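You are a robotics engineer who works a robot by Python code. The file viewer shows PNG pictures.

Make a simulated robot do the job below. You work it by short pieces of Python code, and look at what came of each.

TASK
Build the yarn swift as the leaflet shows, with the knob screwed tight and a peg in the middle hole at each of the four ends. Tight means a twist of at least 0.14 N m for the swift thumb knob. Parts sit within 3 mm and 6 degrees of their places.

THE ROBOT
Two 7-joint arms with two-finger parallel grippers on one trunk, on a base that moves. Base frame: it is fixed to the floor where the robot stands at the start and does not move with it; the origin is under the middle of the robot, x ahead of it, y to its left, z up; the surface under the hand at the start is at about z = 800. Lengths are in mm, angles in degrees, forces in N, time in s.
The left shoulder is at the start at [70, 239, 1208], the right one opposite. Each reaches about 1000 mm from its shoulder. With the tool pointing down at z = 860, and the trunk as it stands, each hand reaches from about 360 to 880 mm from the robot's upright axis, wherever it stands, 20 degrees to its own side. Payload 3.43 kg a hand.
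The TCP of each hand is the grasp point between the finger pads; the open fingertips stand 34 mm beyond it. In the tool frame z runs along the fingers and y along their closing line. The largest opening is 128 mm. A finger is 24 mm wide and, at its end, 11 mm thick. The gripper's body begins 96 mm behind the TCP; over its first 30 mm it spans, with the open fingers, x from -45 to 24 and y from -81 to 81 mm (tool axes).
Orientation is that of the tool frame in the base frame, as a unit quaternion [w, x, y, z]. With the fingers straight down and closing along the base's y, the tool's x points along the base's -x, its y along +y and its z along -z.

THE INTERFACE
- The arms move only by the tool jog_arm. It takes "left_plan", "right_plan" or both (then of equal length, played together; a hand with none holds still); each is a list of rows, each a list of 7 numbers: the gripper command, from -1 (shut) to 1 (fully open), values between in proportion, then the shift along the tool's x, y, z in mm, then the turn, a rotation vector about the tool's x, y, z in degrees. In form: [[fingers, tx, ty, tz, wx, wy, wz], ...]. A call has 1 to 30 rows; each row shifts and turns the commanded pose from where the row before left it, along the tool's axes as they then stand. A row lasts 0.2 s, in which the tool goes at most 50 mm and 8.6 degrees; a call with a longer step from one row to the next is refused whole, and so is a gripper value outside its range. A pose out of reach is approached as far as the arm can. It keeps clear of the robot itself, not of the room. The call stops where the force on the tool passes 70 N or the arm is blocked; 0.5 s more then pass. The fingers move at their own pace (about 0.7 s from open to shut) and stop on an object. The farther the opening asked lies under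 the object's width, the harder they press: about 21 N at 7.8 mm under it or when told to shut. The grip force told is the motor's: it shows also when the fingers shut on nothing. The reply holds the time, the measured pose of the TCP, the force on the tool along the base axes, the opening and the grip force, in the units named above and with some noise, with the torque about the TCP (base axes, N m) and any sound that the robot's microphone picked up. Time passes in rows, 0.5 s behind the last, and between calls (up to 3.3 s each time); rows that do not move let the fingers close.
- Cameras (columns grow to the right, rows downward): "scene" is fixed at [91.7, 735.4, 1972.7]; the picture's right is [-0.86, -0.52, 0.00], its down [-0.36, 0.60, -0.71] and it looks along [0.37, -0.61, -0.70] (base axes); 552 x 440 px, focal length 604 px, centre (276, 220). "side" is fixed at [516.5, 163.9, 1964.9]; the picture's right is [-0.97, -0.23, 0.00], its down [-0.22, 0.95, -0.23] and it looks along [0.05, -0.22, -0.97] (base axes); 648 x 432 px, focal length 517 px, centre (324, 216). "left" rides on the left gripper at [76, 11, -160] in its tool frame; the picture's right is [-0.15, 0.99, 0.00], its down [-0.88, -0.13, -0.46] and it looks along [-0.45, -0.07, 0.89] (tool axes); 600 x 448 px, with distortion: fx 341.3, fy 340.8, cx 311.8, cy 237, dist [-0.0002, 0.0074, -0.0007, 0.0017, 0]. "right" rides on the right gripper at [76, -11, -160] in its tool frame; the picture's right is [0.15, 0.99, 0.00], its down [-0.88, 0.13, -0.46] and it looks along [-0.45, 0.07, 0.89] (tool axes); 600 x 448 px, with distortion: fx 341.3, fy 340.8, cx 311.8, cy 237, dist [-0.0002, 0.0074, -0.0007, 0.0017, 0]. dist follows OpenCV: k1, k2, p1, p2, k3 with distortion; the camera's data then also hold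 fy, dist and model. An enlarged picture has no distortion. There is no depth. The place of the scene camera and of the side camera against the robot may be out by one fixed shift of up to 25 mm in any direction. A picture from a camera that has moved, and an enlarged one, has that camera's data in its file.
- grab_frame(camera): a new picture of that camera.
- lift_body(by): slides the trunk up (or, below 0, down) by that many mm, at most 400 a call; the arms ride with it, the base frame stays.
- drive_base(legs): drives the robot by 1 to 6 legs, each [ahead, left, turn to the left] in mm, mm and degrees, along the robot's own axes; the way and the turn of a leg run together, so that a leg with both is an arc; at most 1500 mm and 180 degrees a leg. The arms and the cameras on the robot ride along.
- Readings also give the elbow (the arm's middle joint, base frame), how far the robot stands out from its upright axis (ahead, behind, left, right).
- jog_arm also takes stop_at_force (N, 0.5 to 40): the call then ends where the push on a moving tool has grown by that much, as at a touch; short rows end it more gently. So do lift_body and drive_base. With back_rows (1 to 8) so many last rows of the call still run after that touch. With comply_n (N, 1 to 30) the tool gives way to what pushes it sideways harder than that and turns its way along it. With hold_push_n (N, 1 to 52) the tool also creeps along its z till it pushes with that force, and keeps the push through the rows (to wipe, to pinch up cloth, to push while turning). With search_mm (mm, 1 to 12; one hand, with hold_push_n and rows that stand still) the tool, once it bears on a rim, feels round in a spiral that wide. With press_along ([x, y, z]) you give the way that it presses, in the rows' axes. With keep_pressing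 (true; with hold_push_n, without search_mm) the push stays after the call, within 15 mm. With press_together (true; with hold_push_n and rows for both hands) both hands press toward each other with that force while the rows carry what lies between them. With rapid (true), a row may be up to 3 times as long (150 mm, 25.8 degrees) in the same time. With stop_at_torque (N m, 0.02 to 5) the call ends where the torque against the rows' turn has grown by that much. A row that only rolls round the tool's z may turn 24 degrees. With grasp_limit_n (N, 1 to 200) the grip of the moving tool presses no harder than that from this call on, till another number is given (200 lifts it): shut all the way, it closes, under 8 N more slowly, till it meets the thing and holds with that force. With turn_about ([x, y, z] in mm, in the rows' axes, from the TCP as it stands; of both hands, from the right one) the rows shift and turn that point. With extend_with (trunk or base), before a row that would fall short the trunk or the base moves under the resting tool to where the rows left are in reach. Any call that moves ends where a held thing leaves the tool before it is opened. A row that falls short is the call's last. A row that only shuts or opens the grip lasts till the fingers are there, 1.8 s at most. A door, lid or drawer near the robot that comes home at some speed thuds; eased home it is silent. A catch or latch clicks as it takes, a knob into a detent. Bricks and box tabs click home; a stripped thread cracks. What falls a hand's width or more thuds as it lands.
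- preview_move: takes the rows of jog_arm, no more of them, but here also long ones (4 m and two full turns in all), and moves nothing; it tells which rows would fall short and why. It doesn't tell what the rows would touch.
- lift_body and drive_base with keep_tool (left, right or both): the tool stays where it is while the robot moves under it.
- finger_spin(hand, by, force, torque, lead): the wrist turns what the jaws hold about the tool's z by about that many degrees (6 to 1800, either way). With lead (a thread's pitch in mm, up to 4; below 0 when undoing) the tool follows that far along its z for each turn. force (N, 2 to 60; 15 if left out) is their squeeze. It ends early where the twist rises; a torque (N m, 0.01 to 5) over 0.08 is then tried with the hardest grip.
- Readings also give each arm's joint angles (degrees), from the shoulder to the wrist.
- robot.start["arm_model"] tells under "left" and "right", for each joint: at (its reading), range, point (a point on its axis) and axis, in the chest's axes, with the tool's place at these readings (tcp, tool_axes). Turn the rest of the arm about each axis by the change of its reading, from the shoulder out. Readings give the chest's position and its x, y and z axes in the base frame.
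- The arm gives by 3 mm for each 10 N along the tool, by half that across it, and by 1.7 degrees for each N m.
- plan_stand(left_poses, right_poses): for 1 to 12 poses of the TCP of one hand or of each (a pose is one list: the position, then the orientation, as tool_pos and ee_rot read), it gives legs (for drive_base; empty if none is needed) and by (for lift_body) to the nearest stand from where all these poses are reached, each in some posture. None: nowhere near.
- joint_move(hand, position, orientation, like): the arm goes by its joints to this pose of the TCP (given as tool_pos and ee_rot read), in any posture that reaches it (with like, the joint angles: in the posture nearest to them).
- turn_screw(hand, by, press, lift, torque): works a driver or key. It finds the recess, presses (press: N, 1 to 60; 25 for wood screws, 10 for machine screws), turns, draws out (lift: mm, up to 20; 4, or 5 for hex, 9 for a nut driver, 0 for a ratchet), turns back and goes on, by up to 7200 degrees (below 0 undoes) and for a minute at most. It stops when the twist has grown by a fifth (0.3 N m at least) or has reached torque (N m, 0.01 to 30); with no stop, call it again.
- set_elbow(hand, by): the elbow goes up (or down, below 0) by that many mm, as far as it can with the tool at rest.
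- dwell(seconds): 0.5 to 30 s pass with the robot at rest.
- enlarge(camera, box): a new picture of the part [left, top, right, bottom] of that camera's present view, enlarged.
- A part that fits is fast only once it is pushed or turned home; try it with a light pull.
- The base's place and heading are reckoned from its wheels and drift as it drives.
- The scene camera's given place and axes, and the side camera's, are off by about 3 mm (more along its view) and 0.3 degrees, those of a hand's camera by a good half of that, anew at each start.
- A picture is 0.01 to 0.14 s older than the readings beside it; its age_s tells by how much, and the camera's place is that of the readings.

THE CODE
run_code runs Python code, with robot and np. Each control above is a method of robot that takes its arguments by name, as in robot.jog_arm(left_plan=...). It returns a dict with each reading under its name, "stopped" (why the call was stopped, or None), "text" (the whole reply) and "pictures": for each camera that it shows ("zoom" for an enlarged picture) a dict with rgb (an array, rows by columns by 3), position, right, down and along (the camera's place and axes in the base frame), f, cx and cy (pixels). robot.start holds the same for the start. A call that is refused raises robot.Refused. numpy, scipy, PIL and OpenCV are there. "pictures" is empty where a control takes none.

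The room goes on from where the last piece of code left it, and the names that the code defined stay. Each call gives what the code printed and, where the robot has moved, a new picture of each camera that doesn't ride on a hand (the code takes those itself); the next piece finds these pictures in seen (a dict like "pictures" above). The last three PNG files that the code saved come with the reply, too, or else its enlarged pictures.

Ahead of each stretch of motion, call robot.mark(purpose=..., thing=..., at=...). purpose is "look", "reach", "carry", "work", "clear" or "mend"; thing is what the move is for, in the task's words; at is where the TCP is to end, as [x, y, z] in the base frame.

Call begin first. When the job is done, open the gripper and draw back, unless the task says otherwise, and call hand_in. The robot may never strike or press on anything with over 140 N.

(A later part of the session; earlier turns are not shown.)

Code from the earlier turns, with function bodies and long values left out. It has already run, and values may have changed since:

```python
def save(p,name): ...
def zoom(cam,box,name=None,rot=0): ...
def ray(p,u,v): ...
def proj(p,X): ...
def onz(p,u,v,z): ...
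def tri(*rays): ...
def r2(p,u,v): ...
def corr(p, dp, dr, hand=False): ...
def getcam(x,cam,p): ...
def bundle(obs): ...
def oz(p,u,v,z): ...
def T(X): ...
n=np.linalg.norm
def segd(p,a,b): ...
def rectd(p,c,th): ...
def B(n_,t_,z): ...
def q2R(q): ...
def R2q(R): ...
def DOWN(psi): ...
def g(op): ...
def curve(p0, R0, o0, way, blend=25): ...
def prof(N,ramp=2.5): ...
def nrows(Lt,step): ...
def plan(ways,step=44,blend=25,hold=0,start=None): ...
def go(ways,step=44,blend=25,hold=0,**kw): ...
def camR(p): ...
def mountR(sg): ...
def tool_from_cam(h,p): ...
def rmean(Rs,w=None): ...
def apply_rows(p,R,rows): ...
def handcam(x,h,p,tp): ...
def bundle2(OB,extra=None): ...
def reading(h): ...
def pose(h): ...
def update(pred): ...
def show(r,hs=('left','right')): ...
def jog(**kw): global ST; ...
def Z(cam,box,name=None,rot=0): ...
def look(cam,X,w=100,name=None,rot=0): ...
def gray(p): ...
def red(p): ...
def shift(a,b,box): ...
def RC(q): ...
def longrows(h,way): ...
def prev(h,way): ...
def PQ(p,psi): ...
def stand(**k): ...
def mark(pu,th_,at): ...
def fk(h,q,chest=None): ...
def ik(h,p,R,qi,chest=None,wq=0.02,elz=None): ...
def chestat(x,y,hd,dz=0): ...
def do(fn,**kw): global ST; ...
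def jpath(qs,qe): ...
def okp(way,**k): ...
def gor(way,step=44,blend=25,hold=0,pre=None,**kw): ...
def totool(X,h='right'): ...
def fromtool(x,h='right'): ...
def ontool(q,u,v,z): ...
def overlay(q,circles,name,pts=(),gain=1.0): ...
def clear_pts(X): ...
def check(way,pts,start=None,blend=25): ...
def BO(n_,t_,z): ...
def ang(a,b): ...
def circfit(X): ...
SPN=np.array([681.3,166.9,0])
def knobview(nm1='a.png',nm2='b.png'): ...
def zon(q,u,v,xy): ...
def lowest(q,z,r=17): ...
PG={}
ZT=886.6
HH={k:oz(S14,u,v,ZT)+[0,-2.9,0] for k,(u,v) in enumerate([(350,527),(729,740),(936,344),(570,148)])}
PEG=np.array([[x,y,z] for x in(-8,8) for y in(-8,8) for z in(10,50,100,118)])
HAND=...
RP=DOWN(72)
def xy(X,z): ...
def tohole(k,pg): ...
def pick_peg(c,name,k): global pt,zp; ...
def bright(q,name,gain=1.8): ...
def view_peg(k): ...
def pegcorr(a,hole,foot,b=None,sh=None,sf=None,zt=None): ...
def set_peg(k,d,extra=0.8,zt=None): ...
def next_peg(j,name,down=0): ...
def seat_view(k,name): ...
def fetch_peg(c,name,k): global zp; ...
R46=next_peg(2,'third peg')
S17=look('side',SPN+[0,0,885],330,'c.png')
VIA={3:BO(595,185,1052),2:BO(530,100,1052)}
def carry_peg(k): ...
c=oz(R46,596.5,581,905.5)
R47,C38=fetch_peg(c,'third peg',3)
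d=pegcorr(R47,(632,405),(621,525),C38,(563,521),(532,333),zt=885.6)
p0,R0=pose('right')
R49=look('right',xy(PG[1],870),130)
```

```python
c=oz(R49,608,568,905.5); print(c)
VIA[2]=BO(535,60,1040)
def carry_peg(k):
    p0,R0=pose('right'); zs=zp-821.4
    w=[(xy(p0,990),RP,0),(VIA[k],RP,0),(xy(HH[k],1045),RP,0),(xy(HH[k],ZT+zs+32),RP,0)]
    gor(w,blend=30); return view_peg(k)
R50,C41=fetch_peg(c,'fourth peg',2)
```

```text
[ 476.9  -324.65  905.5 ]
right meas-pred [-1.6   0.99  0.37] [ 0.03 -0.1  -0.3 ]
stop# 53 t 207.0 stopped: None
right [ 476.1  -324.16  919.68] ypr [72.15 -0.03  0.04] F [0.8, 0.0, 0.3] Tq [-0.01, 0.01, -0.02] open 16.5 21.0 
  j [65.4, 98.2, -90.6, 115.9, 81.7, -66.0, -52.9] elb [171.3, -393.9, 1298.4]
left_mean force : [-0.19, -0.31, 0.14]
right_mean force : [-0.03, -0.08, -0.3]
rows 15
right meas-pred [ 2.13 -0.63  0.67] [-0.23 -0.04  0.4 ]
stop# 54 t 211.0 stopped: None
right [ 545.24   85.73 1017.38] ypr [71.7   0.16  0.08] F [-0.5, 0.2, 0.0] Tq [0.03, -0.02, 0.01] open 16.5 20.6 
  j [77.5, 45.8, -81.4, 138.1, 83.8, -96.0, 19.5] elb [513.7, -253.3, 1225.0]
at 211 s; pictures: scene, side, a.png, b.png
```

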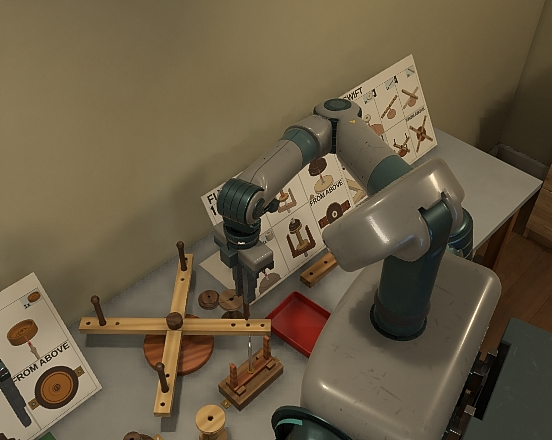

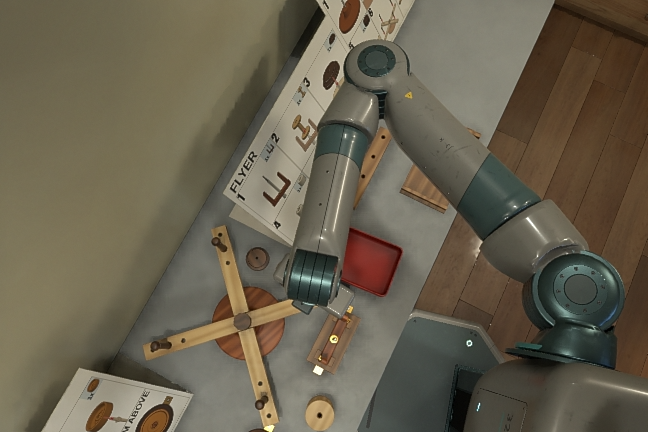

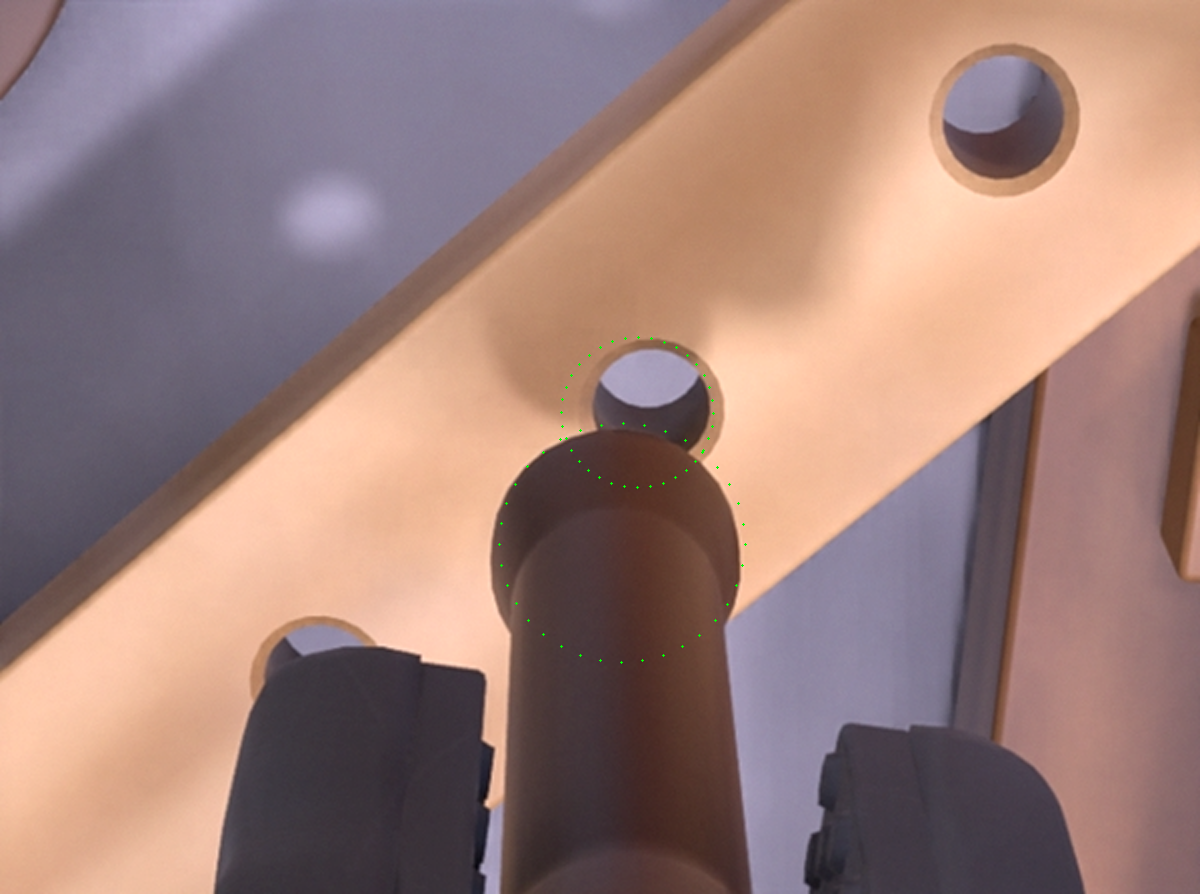

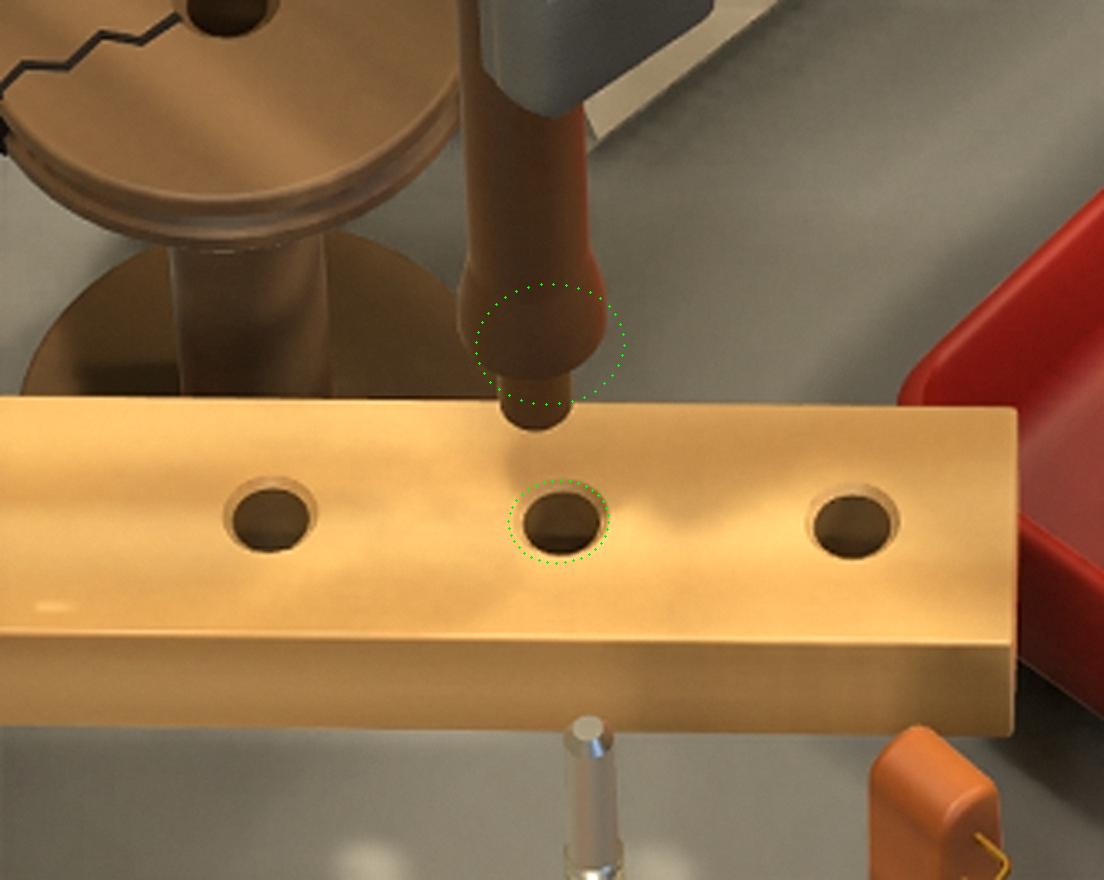

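```python
d=pegcorr(R50,(651,411),(616,553),C41,(562,520),(533,318),zt=885.6)
if n(d)<4: R51,C42=set_peg(2,d,extra=1.8)
```

```text
hand: need [-2.77  0.12] height 33.499455391573406 foot in tool [-0.64 -0.29 98.28]
scene: need [-3.21  0.98] across -2.065090417078886 hand across -2.191767128539286 v [0.82 0.58]
rows 13
right meas-pred [ 1.21 -0.29  0.06] [-0.05 -0.05  0.1 ]
stop# 55 t 213.8 stopped: None
right [543.08  85.71 983.11] ypr [71.65  0.17  0.11] F [0.4, -0.2, -0.1] Tq [-0.02, -0.01, 0.0] open 16.5 20.9 
  j [73.7, 46.0, -83.7, 137.7, 78.3, -94.5, 18.8] elb [508.6, -251.5, 1202.1]
left_mean force : [-0.53, 0.24, 0.08]
right_mean force : [0.24, -0.27, 0.42]
at 214 s; pictures: scene, side, a.png, b.png
```

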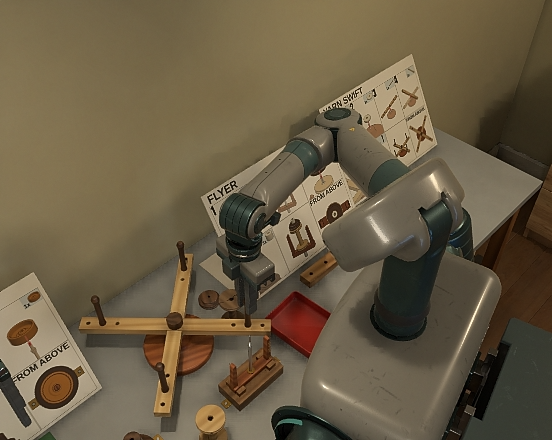

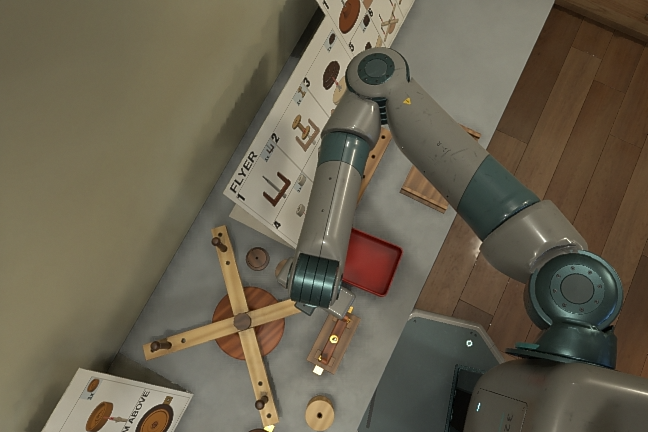

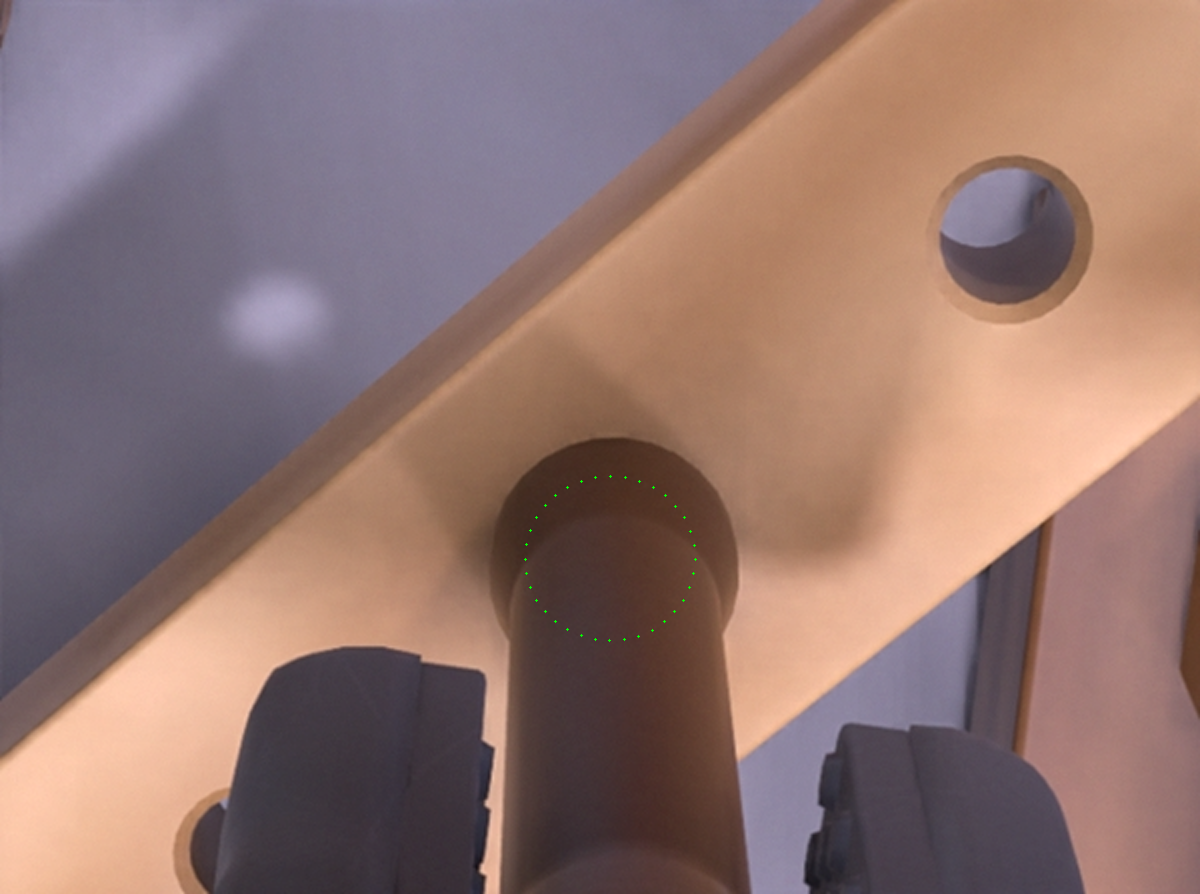

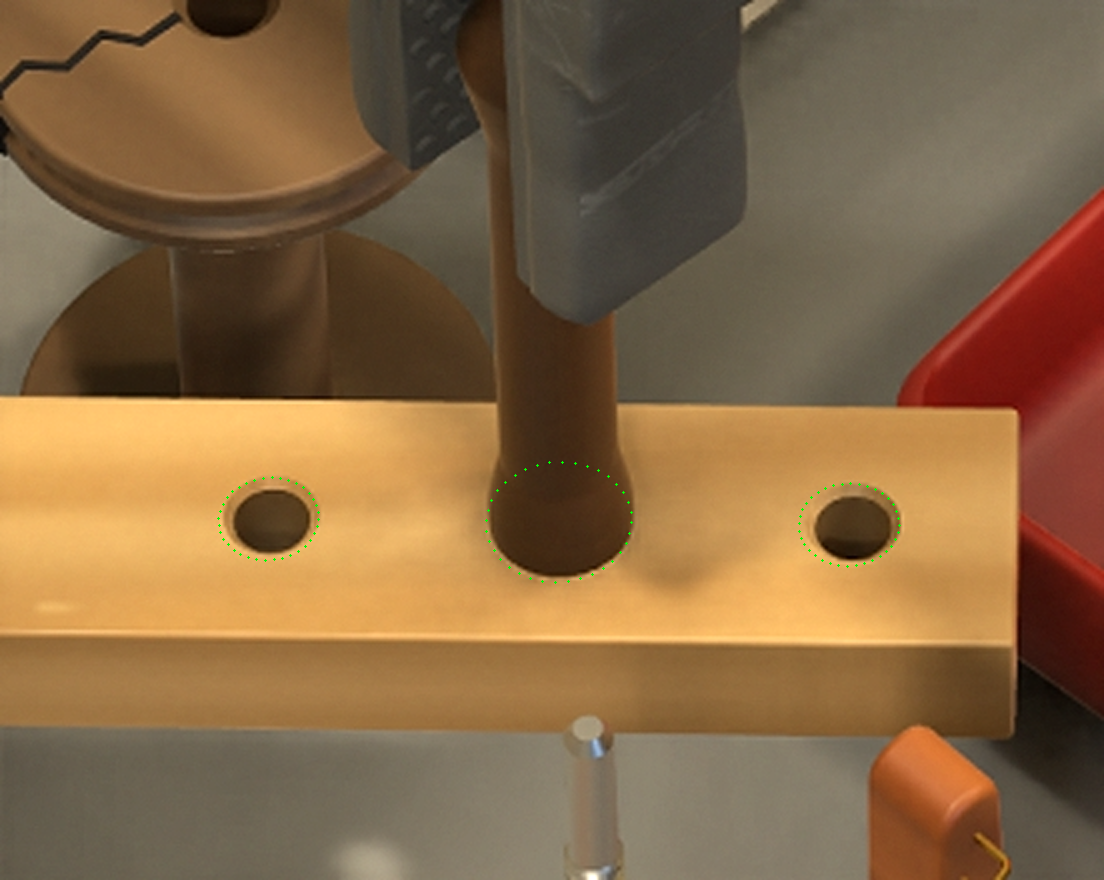

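```python
p0,R0=pose('right'); E=BO(545,-10,1110); mark('clear','fourth peg',E)
jog(right_plan=[[g(36),0,0,0,0,0,0]])
p0,R0=pose('right')
gor([(xy(p0,1060),RP,40),(BO(540,130,1095),DOWN(60),100),(E,DOWN(50),128)],blend=30)
C43=seat_view(2,'a.png'); S19=look('side',SPN+[0,0,885],330,'b.png'); C44=look('scene',SPN+[0,0,890],240,'c.png')
```

```text
right meas-pred [ 0.92 -0.19  0.36] [-0.08  0.05  0.05]
stop# 56 t 214.4 stopped: None
right [543.54  85.61 983.29] ypr [71.62  0.22  0.11] F [0.8, -0.3, 0.2] Tq [-0.01, 0.01, -0.01] open 36.5 0.0 
  j [73.7, 46.0, -83.6, 137.6, 78.4, -94.5, 18.7] elb [508.6, -251.5, 1202.1]
left_mean force : [-0.22, 0.23, 0.03]
right_mean force : [0.15, 0.49, 0.29]
rows 10
right meas-pred [-0.65 -1.23  1.02] [ 0.13 -0.2  -0.04]
stop# 57 t 216.9 stopped: None
right [ 526.03 -144.71 1110.76] ypr [50.03 -0.17  0.06] F [-0.6, -0.9, -0.1] Tq [-0.01, -0.01, 0.01] open 126.1 0.1 
  j [83.5, 81.9, -71.0, 133.6, 97.8, -99.4, 1.9] elb [293.6, -383.2, 1286.1]
at 217 s; pictures: scene, side, a.png, b.png, c.png
```

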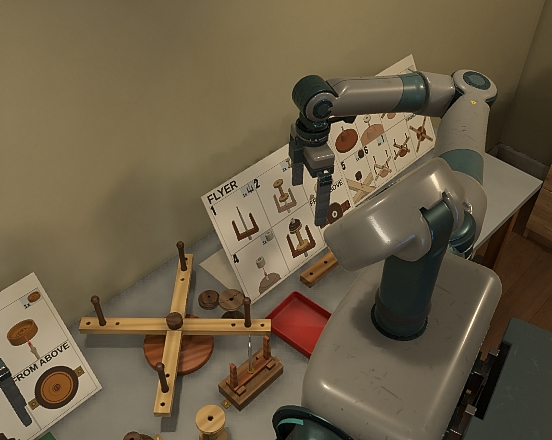

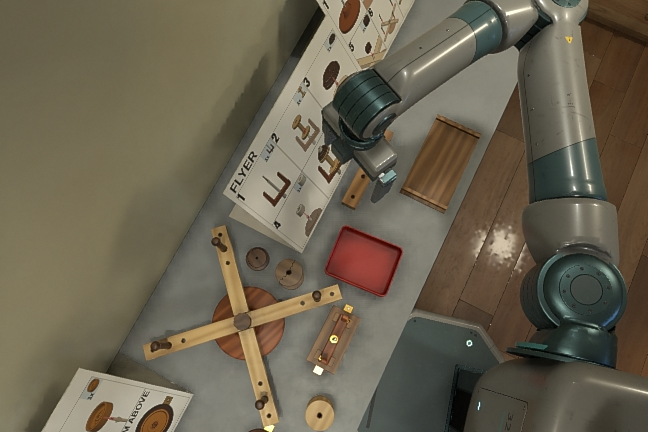

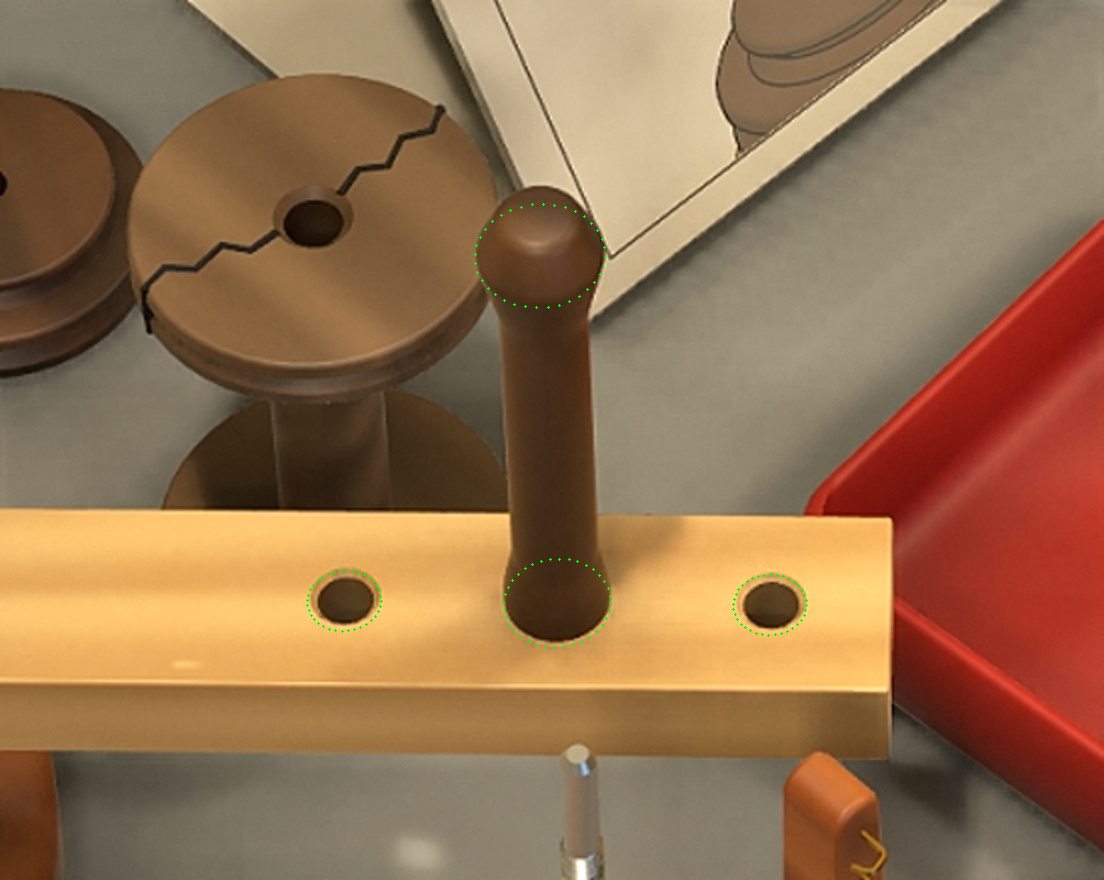

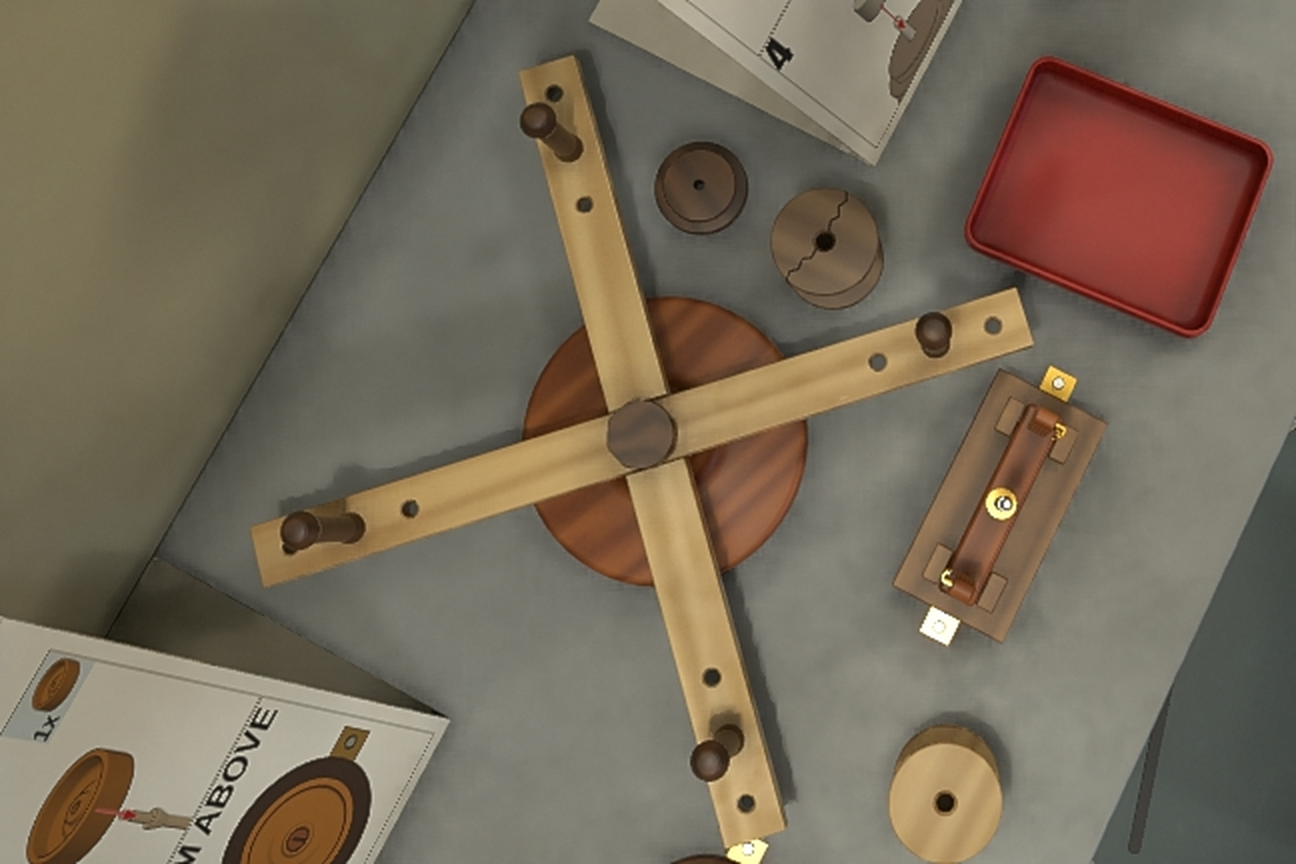

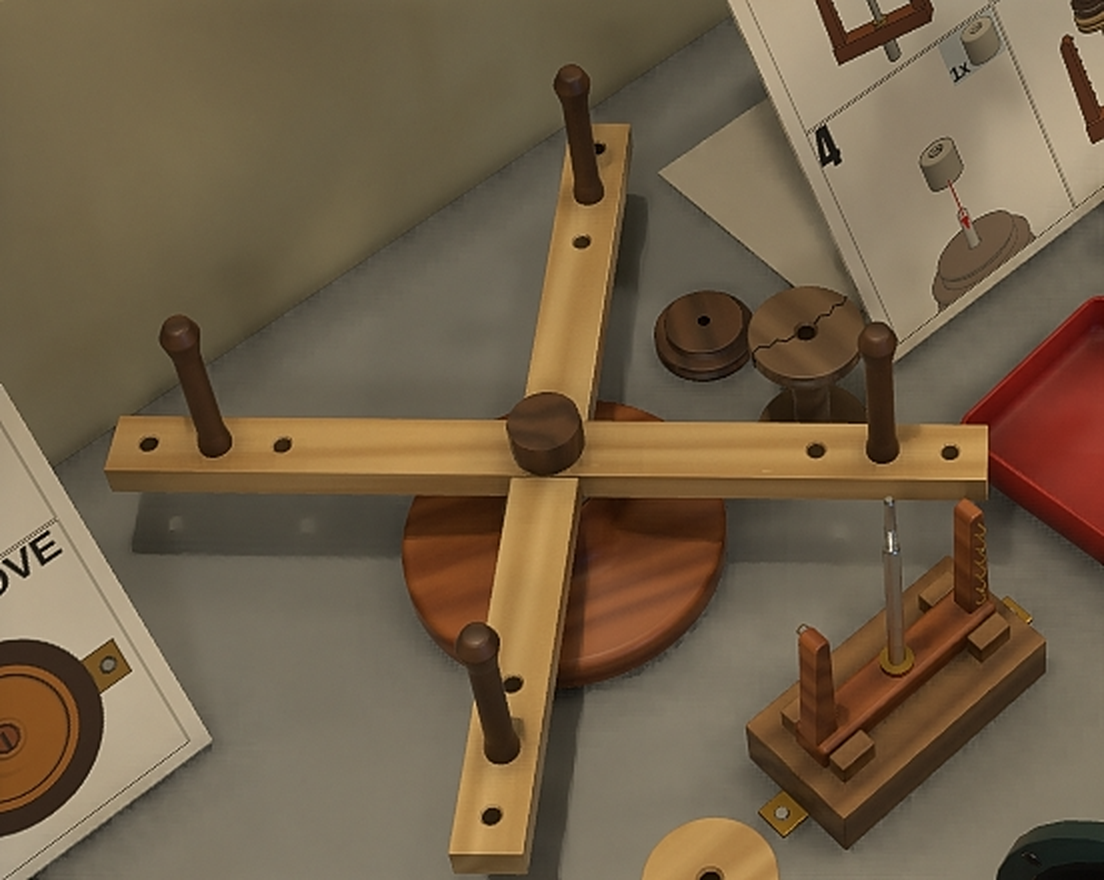

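Request:
hand_in()

```text
Handed in.
```

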